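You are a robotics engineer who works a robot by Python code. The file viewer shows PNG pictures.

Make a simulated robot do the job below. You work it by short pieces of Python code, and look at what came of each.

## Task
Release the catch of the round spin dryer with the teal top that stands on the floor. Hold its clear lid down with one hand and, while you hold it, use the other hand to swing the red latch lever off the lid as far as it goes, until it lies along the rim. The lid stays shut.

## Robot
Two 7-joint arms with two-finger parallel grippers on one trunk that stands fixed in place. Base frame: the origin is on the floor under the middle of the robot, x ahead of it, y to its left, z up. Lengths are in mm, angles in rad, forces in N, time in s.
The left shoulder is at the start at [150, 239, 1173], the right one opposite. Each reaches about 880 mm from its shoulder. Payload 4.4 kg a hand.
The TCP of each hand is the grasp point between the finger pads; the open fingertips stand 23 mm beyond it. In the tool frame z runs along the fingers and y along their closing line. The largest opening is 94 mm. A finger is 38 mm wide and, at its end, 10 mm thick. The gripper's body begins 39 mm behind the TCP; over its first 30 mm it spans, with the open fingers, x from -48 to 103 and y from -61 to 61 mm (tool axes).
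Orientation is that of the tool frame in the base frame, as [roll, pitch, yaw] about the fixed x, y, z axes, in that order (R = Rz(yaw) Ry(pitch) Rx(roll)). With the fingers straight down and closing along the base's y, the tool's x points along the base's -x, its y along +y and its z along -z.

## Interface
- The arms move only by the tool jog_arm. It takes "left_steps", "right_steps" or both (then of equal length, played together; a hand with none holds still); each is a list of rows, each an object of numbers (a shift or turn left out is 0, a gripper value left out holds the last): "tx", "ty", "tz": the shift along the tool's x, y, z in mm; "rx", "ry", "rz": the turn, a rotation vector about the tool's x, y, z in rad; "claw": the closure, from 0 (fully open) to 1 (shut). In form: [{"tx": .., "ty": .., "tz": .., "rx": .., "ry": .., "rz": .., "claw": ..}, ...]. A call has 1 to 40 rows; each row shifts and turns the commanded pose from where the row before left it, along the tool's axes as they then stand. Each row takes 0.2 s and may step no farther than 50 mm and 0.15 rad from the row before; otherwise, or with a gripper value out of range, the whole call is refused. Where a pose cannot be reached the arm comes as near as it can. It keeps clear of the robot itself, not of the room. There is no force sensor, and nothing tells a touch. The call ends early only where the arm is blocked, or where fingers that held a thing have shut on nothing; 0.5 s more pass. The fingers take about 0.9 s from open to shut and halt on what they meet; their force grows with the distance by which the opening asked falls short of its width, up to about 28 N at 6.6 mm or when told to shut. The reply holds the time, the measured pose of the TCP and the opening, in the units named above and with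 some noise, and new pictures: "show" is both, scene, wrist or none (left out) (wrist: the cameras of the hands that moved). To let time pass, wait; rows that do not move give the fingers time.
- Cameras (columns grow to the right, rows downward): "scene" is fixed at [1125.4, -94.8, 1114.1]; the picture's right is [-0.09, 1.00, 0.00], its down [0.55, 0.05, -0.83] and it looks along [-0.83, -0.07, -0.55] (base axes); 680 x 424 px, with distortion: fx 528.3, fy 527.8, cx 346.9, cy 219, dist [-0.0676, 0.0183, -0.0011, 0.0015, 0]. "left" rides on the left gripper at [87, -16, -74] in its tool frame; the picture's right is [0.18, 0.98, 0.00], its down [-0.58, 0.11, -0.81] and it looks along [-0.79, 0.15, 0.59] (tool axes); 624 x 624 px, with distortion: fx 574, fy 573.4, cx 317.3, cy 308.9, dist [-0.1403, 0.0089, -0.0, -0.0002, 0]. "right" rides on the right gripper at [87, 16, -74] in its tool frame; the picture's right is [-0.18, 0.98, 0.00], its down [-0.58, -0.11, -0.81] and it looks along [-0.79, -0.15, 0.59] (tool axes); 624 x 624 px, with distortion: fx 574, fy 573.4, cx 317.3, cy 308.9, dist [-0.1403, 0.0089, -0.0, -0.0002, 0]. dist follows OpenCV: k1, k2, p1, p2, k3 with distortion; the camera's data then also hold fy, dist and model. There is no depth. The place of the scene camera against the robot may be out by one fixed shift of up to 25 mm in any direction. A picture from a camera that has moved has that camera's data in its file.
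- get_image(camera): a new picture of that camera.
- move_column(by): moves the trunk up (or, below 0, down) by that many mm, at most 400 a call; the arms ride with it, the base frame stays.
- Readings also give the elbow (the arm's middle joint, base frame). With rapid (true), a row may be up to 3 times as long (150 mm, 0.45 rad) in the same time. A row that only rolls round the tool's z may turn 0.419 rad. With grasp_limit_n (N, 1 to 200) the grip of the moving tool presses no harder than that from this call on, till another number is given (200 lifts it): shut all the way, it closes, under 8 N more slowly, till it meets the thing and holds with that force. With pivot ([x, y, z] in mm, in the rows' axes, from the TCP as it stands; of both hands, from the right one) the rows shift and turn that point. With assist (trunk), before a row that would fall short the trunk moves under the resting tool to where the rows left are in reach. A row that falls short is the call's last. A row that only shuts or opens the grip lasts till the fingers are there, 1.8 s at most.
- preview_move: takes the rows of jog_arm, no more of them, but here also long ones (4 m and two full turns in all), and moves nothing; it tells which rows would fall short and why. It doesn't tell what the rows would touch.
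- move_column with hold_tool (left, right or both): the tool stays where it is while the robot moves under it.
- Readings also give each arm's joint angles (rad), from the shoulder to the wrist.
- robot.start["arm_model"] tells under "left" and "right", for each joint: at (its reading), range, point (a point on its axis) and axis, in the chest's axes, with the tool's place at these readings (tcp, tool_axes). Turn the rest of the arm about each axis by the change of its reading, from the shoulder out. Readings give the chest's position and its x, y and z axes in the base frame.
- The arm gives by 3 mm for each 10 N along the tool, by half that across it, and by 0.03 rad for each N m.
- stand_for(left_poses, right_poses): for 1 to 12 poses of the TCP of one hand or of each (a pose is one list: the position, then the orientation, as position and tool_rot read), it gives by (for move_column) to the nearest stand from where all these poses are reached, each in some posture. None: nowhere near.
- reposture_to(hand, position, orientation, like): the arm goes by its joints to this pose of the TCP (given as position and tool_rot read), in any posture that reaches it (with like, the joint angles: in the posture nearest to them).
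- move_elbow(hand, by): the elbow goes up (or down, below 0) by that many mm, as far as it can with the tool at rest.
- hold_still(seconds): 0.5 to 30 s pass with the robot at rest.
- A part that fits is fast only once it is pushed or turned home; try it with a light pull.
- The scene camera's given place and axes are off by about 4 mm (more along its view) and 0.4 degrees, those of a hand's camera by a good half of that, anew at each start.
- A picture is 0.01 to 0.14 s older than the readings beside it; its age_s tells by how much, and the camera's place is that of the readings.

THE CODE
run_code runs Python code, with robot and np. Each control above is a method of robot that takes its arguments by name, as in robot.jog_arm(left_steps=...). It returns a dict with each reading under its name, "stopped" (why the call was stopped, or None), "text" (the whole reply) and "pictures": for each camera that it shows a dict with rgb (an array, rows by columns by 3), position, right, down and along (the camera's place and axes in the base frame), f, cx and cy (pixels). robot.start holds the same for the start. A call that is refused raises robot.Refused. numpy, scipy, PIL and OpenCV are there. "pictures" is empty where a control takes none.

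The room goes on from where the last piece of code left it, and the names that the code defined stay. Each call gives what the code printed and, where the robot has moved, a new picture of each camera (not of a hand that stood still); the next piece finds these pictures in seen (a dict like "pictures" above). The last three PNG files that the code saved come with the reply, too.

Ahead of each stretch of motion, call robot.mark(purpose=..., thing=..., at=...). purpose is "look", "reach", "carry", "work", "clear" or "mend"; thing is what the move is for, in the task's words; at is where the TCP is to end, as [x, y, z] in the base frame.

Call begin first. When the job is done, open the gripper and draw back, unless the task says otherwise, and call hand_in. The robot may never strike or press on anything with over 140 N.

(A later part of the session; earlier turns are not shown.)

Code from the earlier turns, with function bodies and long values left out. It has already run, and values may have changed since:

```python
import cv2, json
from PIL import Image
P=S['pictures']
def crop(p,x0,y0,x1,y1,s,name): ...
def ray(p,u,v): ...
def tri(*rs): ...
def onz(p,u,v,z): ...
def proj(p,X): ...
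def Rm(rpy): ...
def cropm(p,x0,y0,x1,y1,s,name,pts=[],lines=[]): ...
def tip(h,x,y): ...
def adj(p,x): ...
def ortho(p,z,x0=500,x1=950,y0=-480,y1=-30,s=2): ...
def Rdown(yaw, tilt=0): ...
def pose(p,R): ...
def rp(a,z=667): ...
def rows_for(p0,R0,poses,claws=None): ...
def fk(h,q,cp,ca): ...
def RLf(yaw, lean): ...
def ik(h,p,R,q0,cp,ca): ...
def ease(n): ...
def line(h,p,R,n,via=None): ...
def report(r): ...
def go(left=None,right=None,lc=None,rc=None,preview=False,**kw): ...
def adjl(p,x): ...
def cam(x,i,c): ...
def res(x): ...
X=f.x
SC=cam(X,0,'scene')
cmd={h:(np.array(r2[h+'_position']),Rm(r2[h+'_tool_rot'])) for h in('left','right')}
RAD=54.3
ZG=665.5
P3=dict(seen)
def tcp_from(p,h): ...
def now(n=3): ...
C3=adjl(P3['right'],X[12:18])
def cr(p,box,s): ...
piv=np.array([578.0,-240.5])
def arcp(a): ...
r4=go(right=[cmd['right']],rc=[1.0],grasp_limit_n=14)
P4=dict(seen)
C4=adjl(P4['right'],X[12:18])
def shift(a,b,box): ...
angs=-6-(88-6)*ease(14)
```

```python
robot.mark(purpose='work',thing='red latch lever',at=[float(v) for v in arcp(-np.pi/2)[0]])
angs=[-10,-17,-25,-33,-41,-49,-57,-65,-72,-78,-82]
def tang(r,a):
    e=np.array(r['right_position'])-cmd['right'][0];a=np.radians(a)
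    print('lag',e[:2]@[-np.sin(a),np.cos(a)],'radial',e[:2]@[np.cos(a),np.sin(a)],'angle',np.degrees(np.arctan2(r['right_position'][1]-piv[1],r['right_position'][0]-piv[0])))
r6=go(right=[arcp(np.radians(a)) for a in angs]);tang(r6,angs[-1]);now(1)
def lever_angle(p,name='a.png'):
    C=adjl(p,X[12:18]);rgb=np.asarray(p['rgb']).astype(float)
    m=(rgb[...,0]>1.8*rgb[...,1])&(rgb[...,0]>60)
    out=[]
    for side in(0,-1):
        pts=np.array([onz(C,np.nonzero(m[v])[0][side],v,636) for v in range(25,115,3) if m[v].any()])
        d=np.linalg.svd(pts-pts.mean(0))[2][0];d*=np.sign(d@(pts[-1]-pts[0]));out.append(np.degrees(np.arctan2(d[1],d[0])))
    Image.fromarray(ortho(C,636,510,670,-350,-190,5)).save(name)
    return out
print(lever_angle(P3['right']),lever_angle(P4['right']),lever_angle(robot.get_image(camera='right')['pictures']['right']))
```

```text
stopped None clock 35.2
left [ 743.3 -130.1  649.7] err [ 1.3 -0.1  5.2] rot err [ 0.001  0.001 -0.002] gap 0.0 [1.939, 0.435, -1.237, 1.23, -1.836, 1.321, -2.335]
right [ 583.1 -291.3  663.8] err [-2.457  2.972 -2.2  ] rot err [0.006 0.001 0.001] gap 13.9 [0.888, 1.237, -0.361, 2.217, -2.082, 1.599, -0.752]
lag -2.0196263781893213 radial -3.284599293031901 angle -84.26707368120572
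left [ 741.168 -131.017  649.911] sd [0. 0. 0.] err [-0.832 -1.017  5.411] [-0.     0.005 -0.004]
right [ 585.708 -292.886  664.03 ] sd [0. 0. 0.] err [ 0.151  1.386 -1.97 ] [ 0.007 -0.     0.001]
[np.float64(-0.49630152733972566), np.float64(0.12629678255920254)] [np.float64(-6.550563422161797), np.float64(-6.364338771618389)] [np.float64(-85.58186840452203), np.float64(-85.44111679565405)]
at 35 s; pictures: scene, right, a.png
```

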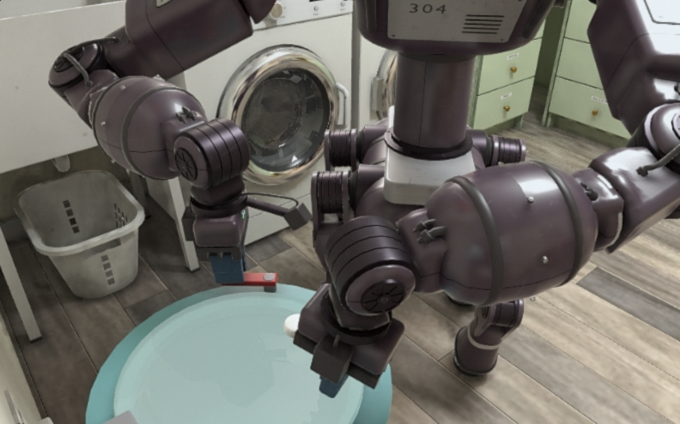

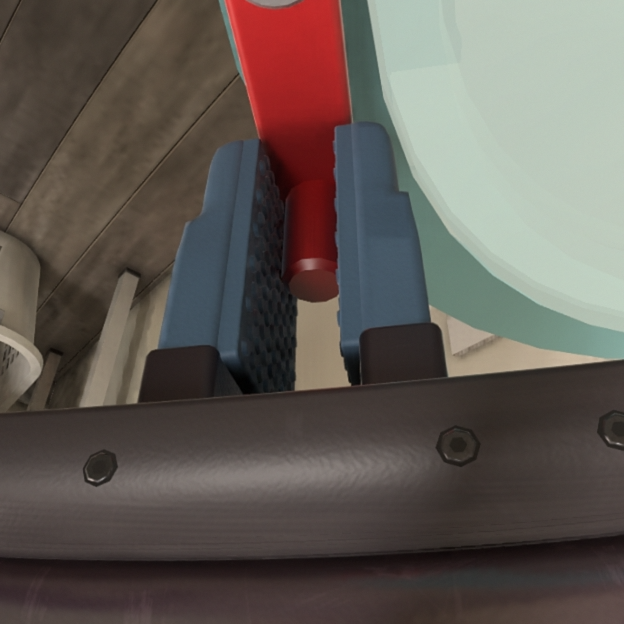

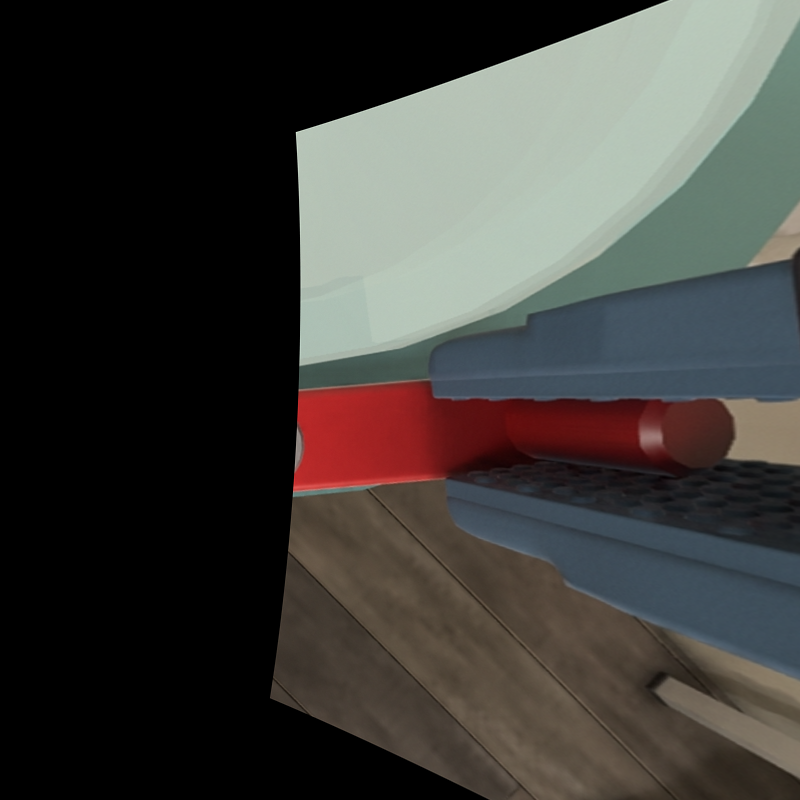

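```python
P5=dict(seen)
robot.mark(purpose='work',thing='red latch lever',at=[float(v) for v in arcp(-np.pi/2)[0]])
angs=[-85,-88,-90]
r7=go(right=[arcp(np.radians(a)) for a in angs]);tang(r7,angs[-1]);now(1)
print(lever_angle(robot.get_image(camera='right')['pictures']['right']))
s7=robot.get_image(camera='scene')['pictures']['scene']
Image.fromarray(np.hstack([cr(P5['scene'],(195,240,295,320),8),cr(s7,(195,240,295,320),8)])).save('b.png')
```

```text
stopped None clock 36.3
left [ 743.3 -130.1  649.7] err [ 1.3 -0.1  5.2] rot err [ 0.001  0.001 -0.002] gap 0.0 [1.939, 0.435, -1.237, 1.23, -1.836, 1.321, -2.335]
right [ 580.2 -293.1  664.6] err [ 2.2  1.7 -1.4] rot err [ 0.004 -0.     0.003] gap 14.0 [0.866, 1.225, -0.339, 2.229, -2.096, 1.613, -0.618]
lag 2.2000000000000455 radial -1.6999999999999884 angle -87.6049944831276
left [ 741.119 -131.057  649.877] sd [0. 0. 0.] err [-0.881 -1.057  5.377] [-0.001  0.005 -0.004]
right [ 580.485 -293.133  664.745] sd [0. 0. 0.] err [ 2.485  1.667 -1.255] [ 0.004 -0.     0.002]
[np.float64(-91.25496348724964), np.float64(-91.50807559906033)]
at 36 s; pictures: scene, right, a.png, b.png
```

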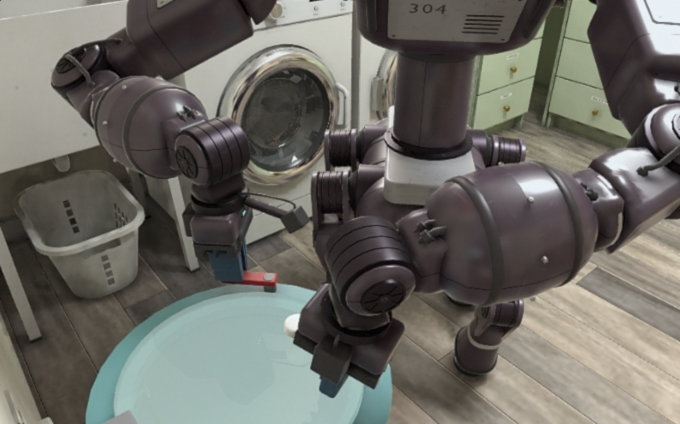

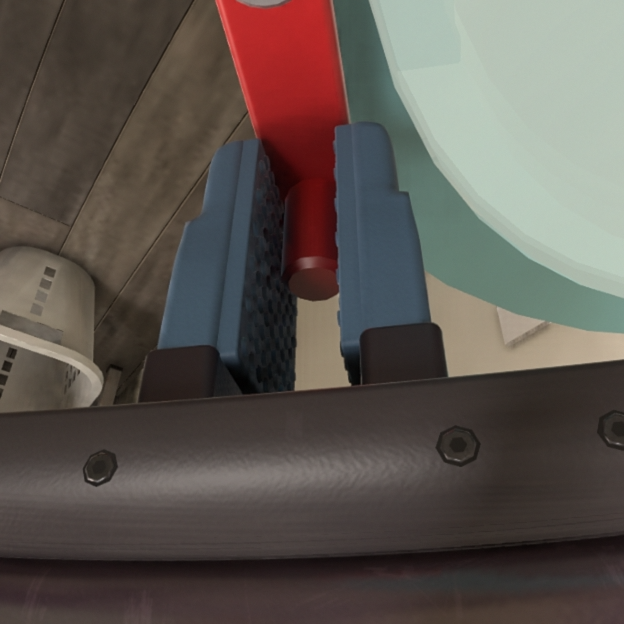

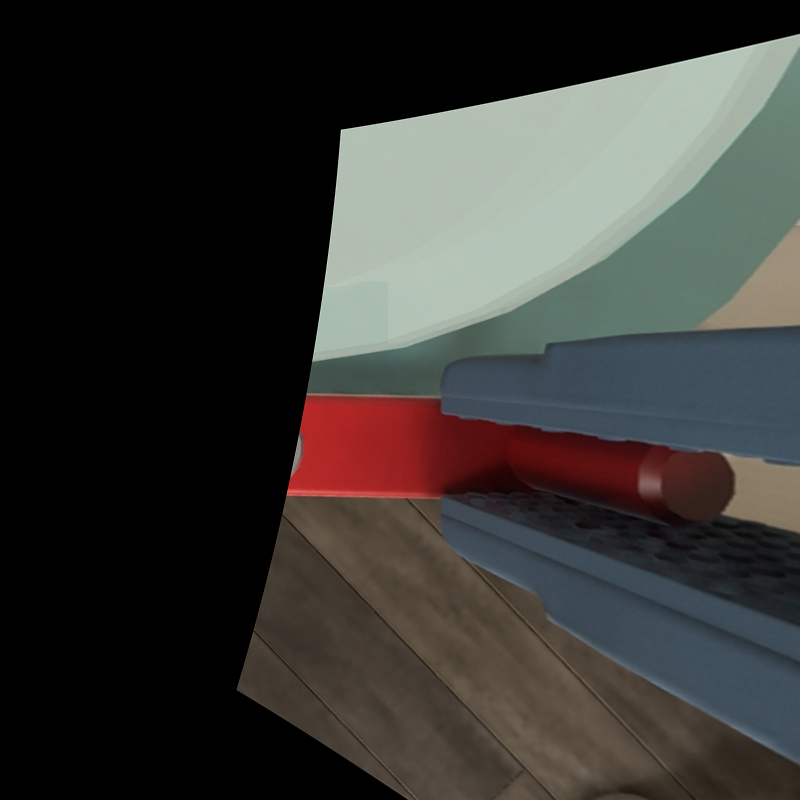

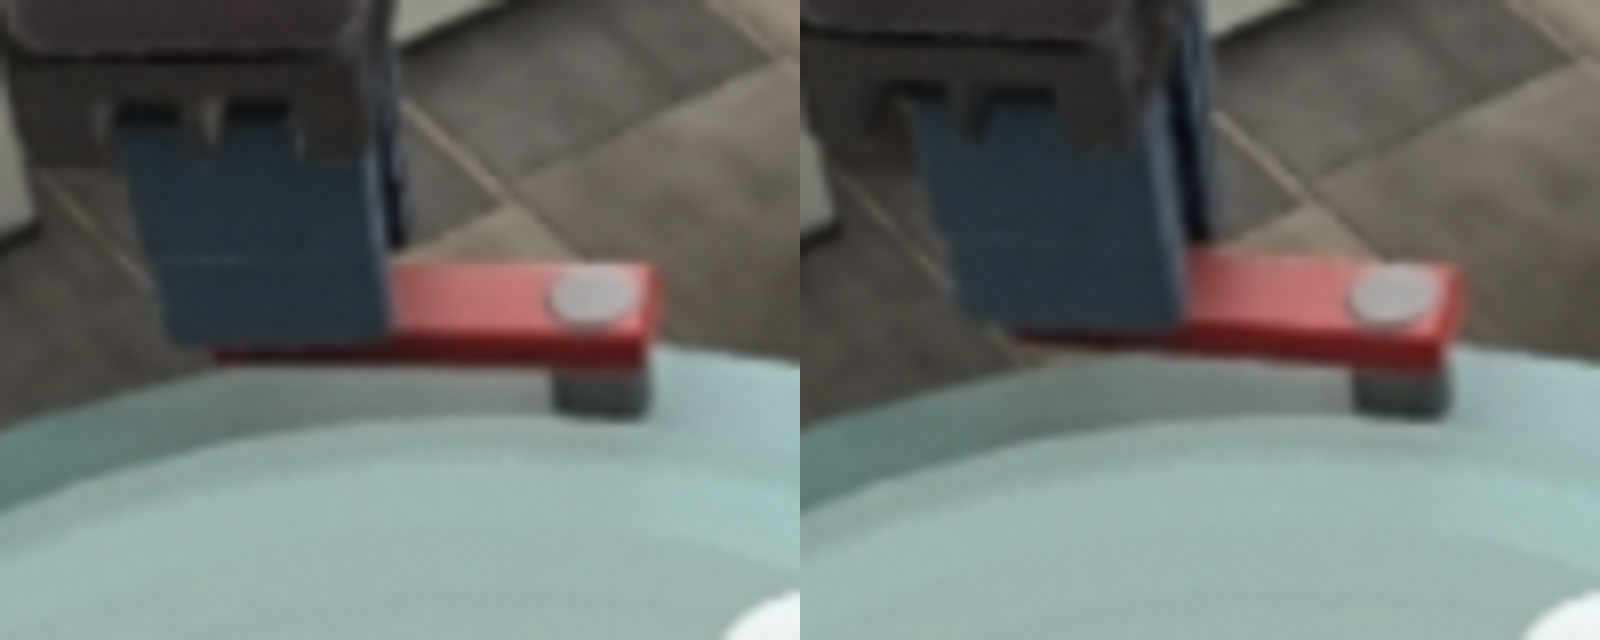

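```python
angs=[-92.5]
r8=go(right=[arcp(np.radians(a)) for a in angs]);tang(r8,angs[-1]);now(1)
print(lever_angle(robot.get_image(camera='right')['pictures']['right']))
s8=robot.get_image(camera='scene')['pictures']['scene']
Image.fromarray(np.hstack([cr(s7,(195,240,295,320),8),cr(s8,(195,240,295,320),8)])).save('b.png')
```

```text
stopped None clock 36.8
left [ 743.3 -130.1  649.7] err [ 1.3 -0.1  5.2] rot err [ 0.002  0.002 -0.002] gap 0.0 [1.939, 0.435, -1.236, 1.232, -1.836, 1.321, -2.335]
right [ 580.1 -293.6  664.8] err [ 4.469  1.148 -1.2  ] rot err [ 0.005 -0.007  0.002] gap 13.9 [0.855, 1.222, -0.328, 2.232, -2.103, 1.613, -0.576]
lag 4.414190734421264 radial -1.3421401474705184 angle -87.73524545177655
left [ 741.164 -131.07   649.925] sd [0. 0. 0.] err [-0.836 -1.07   5.425] [-0.001  0.006 -0.004]
right [ 581.092 -294.006  664.851] sd [0. 0. 0.] err [ 5.461  0.743 -1.149] [ 0.005 -0.008  0.003]
[np.float64(-90.31786985287387), np.float64(-90.46584674741794)]
at 37 s; pictures: scene, a.png, b.png
```

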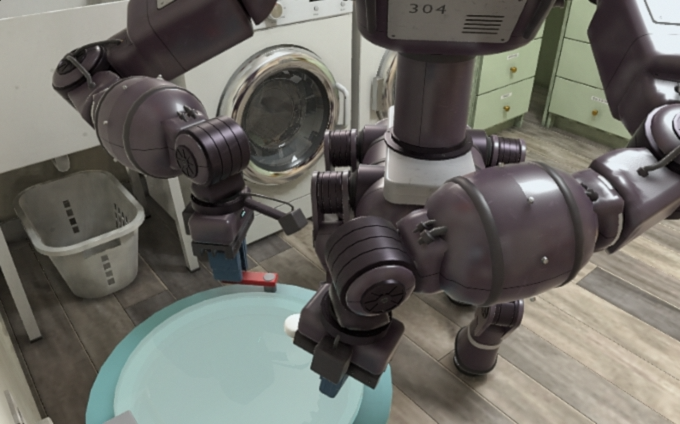

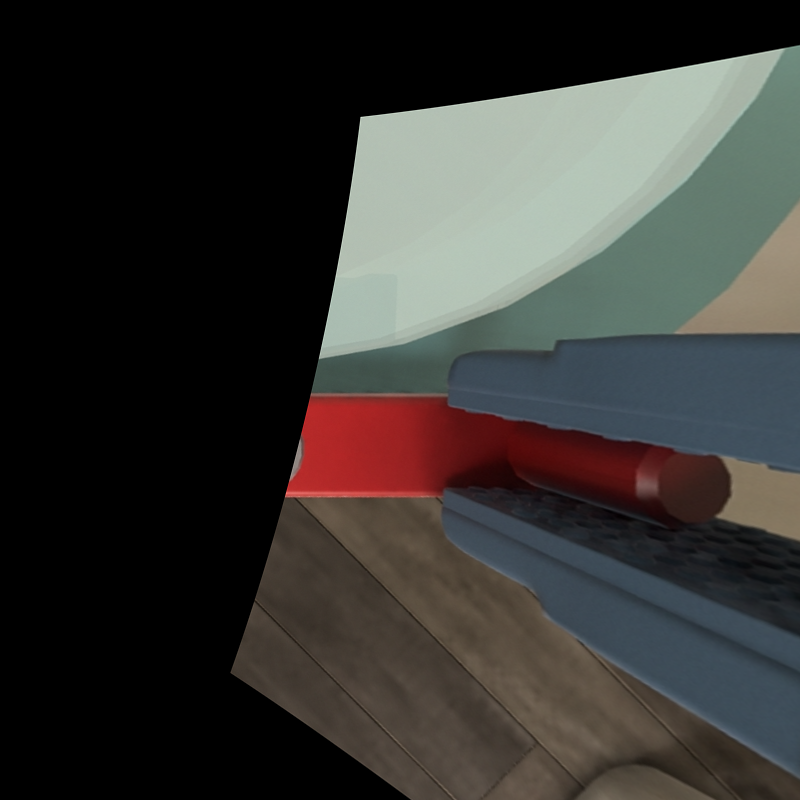

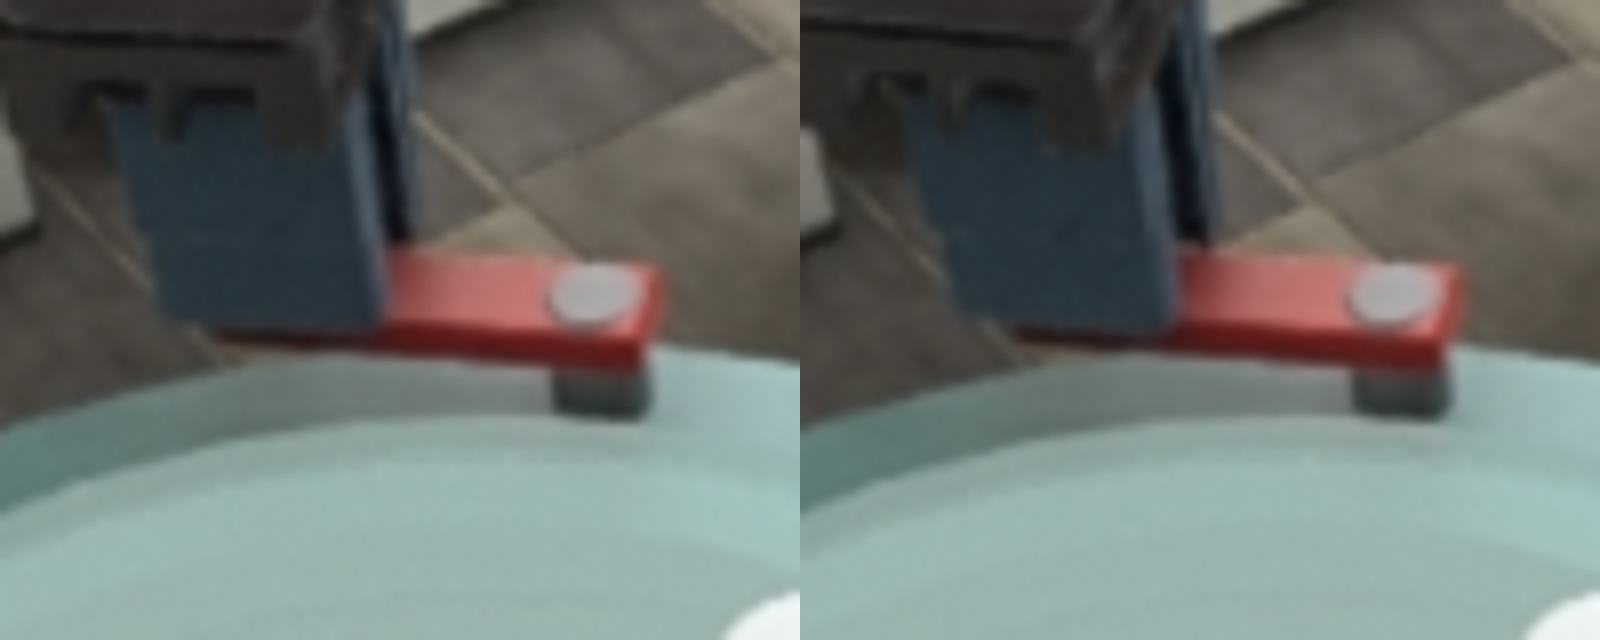

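```python
pr,Rr0=cmd['right'];pl,Rl0=cmd['left']
endR=pr+np.array([2,-10,125]);endL=pl+np.array([-15,25,130])
Rr=line('right',endR,Rr0,7,via=pr+[2,0,70]);Rr=Rr+[Rr[-1]]*2
L=[cmd['left']]*2+line('left',endL,Rl0,7,via=pl+[0,0,70])
rc=[.45,.45,.35,.2,.1,0,0,0,0];lc=[1,1,1,1,1,.7,.4,.1,0]
t=go(L,Rr,lc,rc,preview=True)
if t.startswith('every'):
    robot.mark(purpose='clear',thing='red latch lever',at=[float(v) for v in endR])
    r9=go(right=[cmd['right']],rc=[.45])
    if r9['right_finger_gap']>40:
        robot.mark(purpose='clear',thing='red latch lever (right hand) and clear lid (left hand)',at=[float(v) for v in endR])
        r10=go(L,Rr,lc,rc)
```

```text
every row is in reach
stopped None clock 38.4
left [ 743.3 -130.1  649.7] err [ 1.3 -0.1  5.2] rot err [ 0.003 -0.    -0.002] gap 0.0 [1.939, 0.435, -1.237, 1.23, -1.836, 1.321, -2.337]
right [ 575.7 -294.5  664.1] err [ 0.069  0.248 -1.9  ] rot err [-0.001 -0.002  0.002] gap 51.9 [0.845, 1.229, -0.326, 2.241, -2.101, 1.614, -0.572]
stopped None clock 41.2
left [ 726.7 -104.4  771.4] err [-0.3  0.6 -3.1] rot err [-0.004 -0.003 -0.001] gap 93.8 [2.042, 0.583, -1.154, 1.506, -1.735, 1.482, -2.19]
right [ 577.1 -304.9  788.5] err [-0.531 -0.152 -2.5  ] rot err [ 0.001  0.    -0.   ] gap 93.8 [0.934, 1.424, -0.129, 2.354, -1.756, 1.719, -0.489]
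at 41 s; pictures: scene, right, left
```

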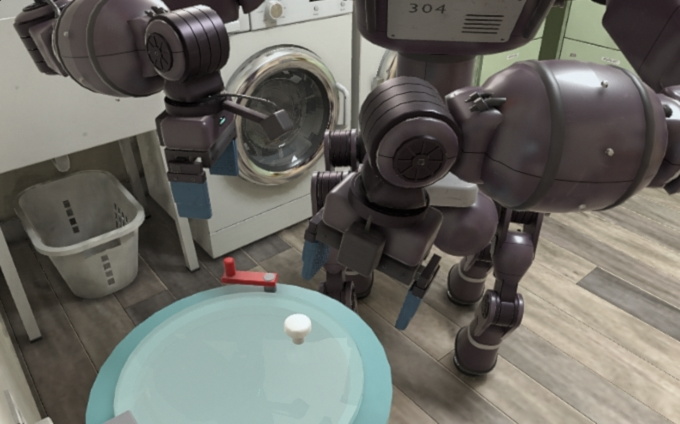

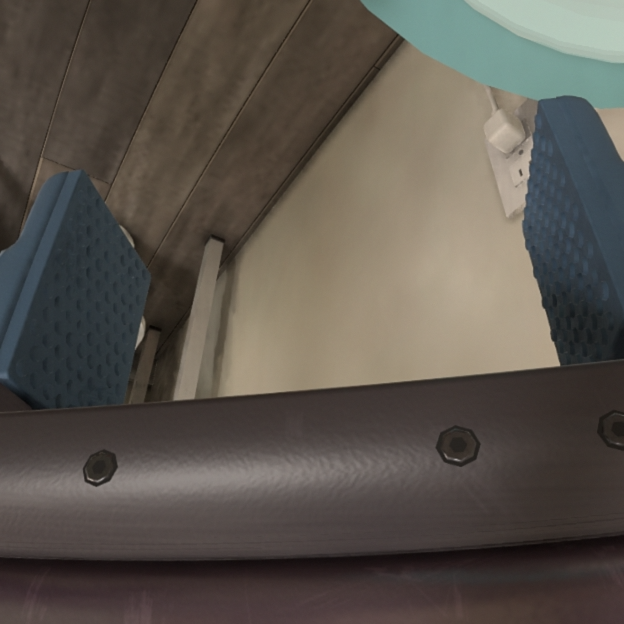

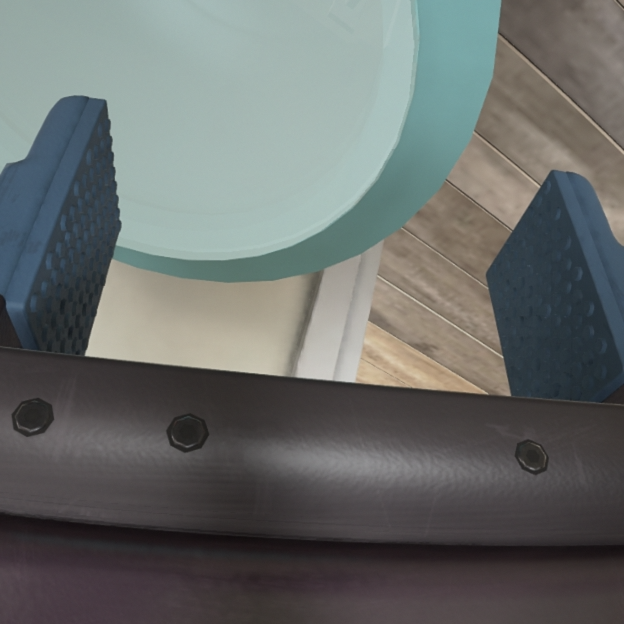

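```python
s9=robot.get_image(camera='scene')['pictures']['scene']
Image.fromarray(np.hstack([cr(s8,(205,245,325,355),7),cr(s9,(205,245,325,355),7)])).save('a.png')
print('knob shift px',shift(P['scene'],s9,(280,310,316,348)))
print('peg top expected at 90 deg',proj(SC,[577.3,-295,662.4]))
cropm(s9,205,245,295,305,10,'b.png',proj(SC,[[577.3,-295,662.4],[577.3,-240.6,638.5]]))
```

```text
knob shift px [0.072 0.61 ]
peg top expected at 90 deg [[227.507 259.755]]
at 41 s; pictures: a.png, b.png
```

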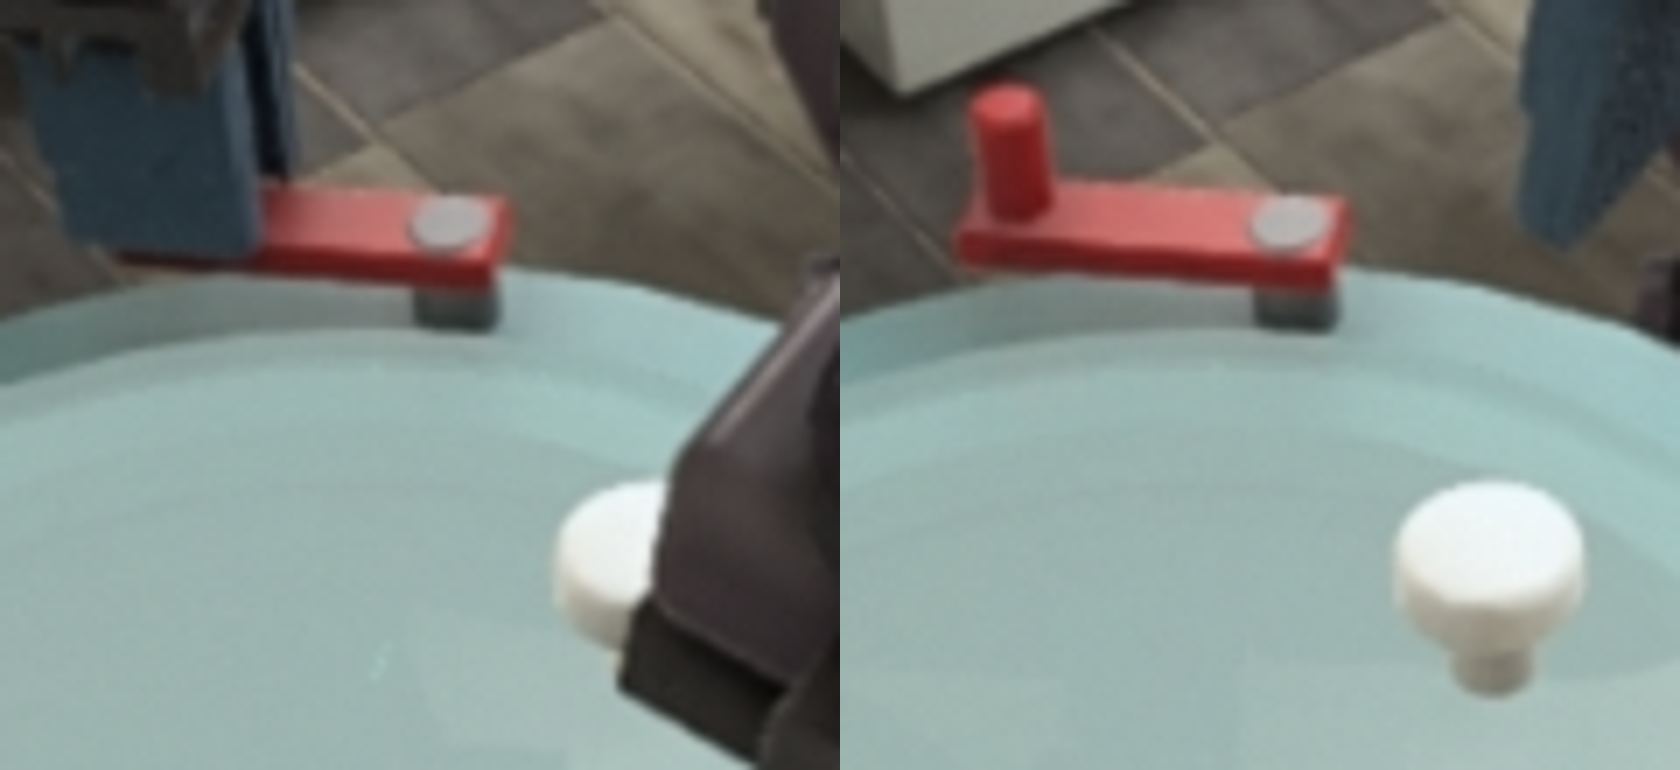

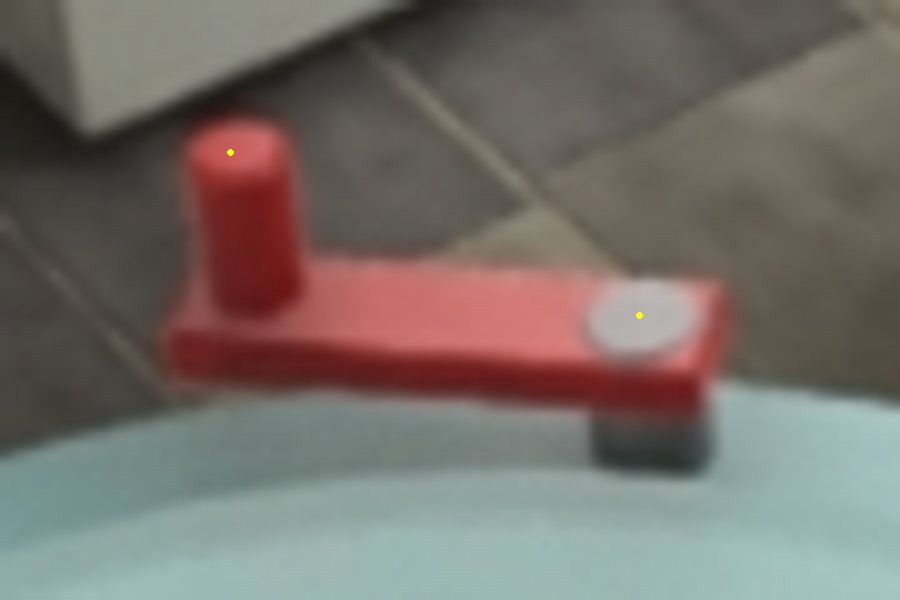

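Request:
hand_in()

```text
Handed in.
```

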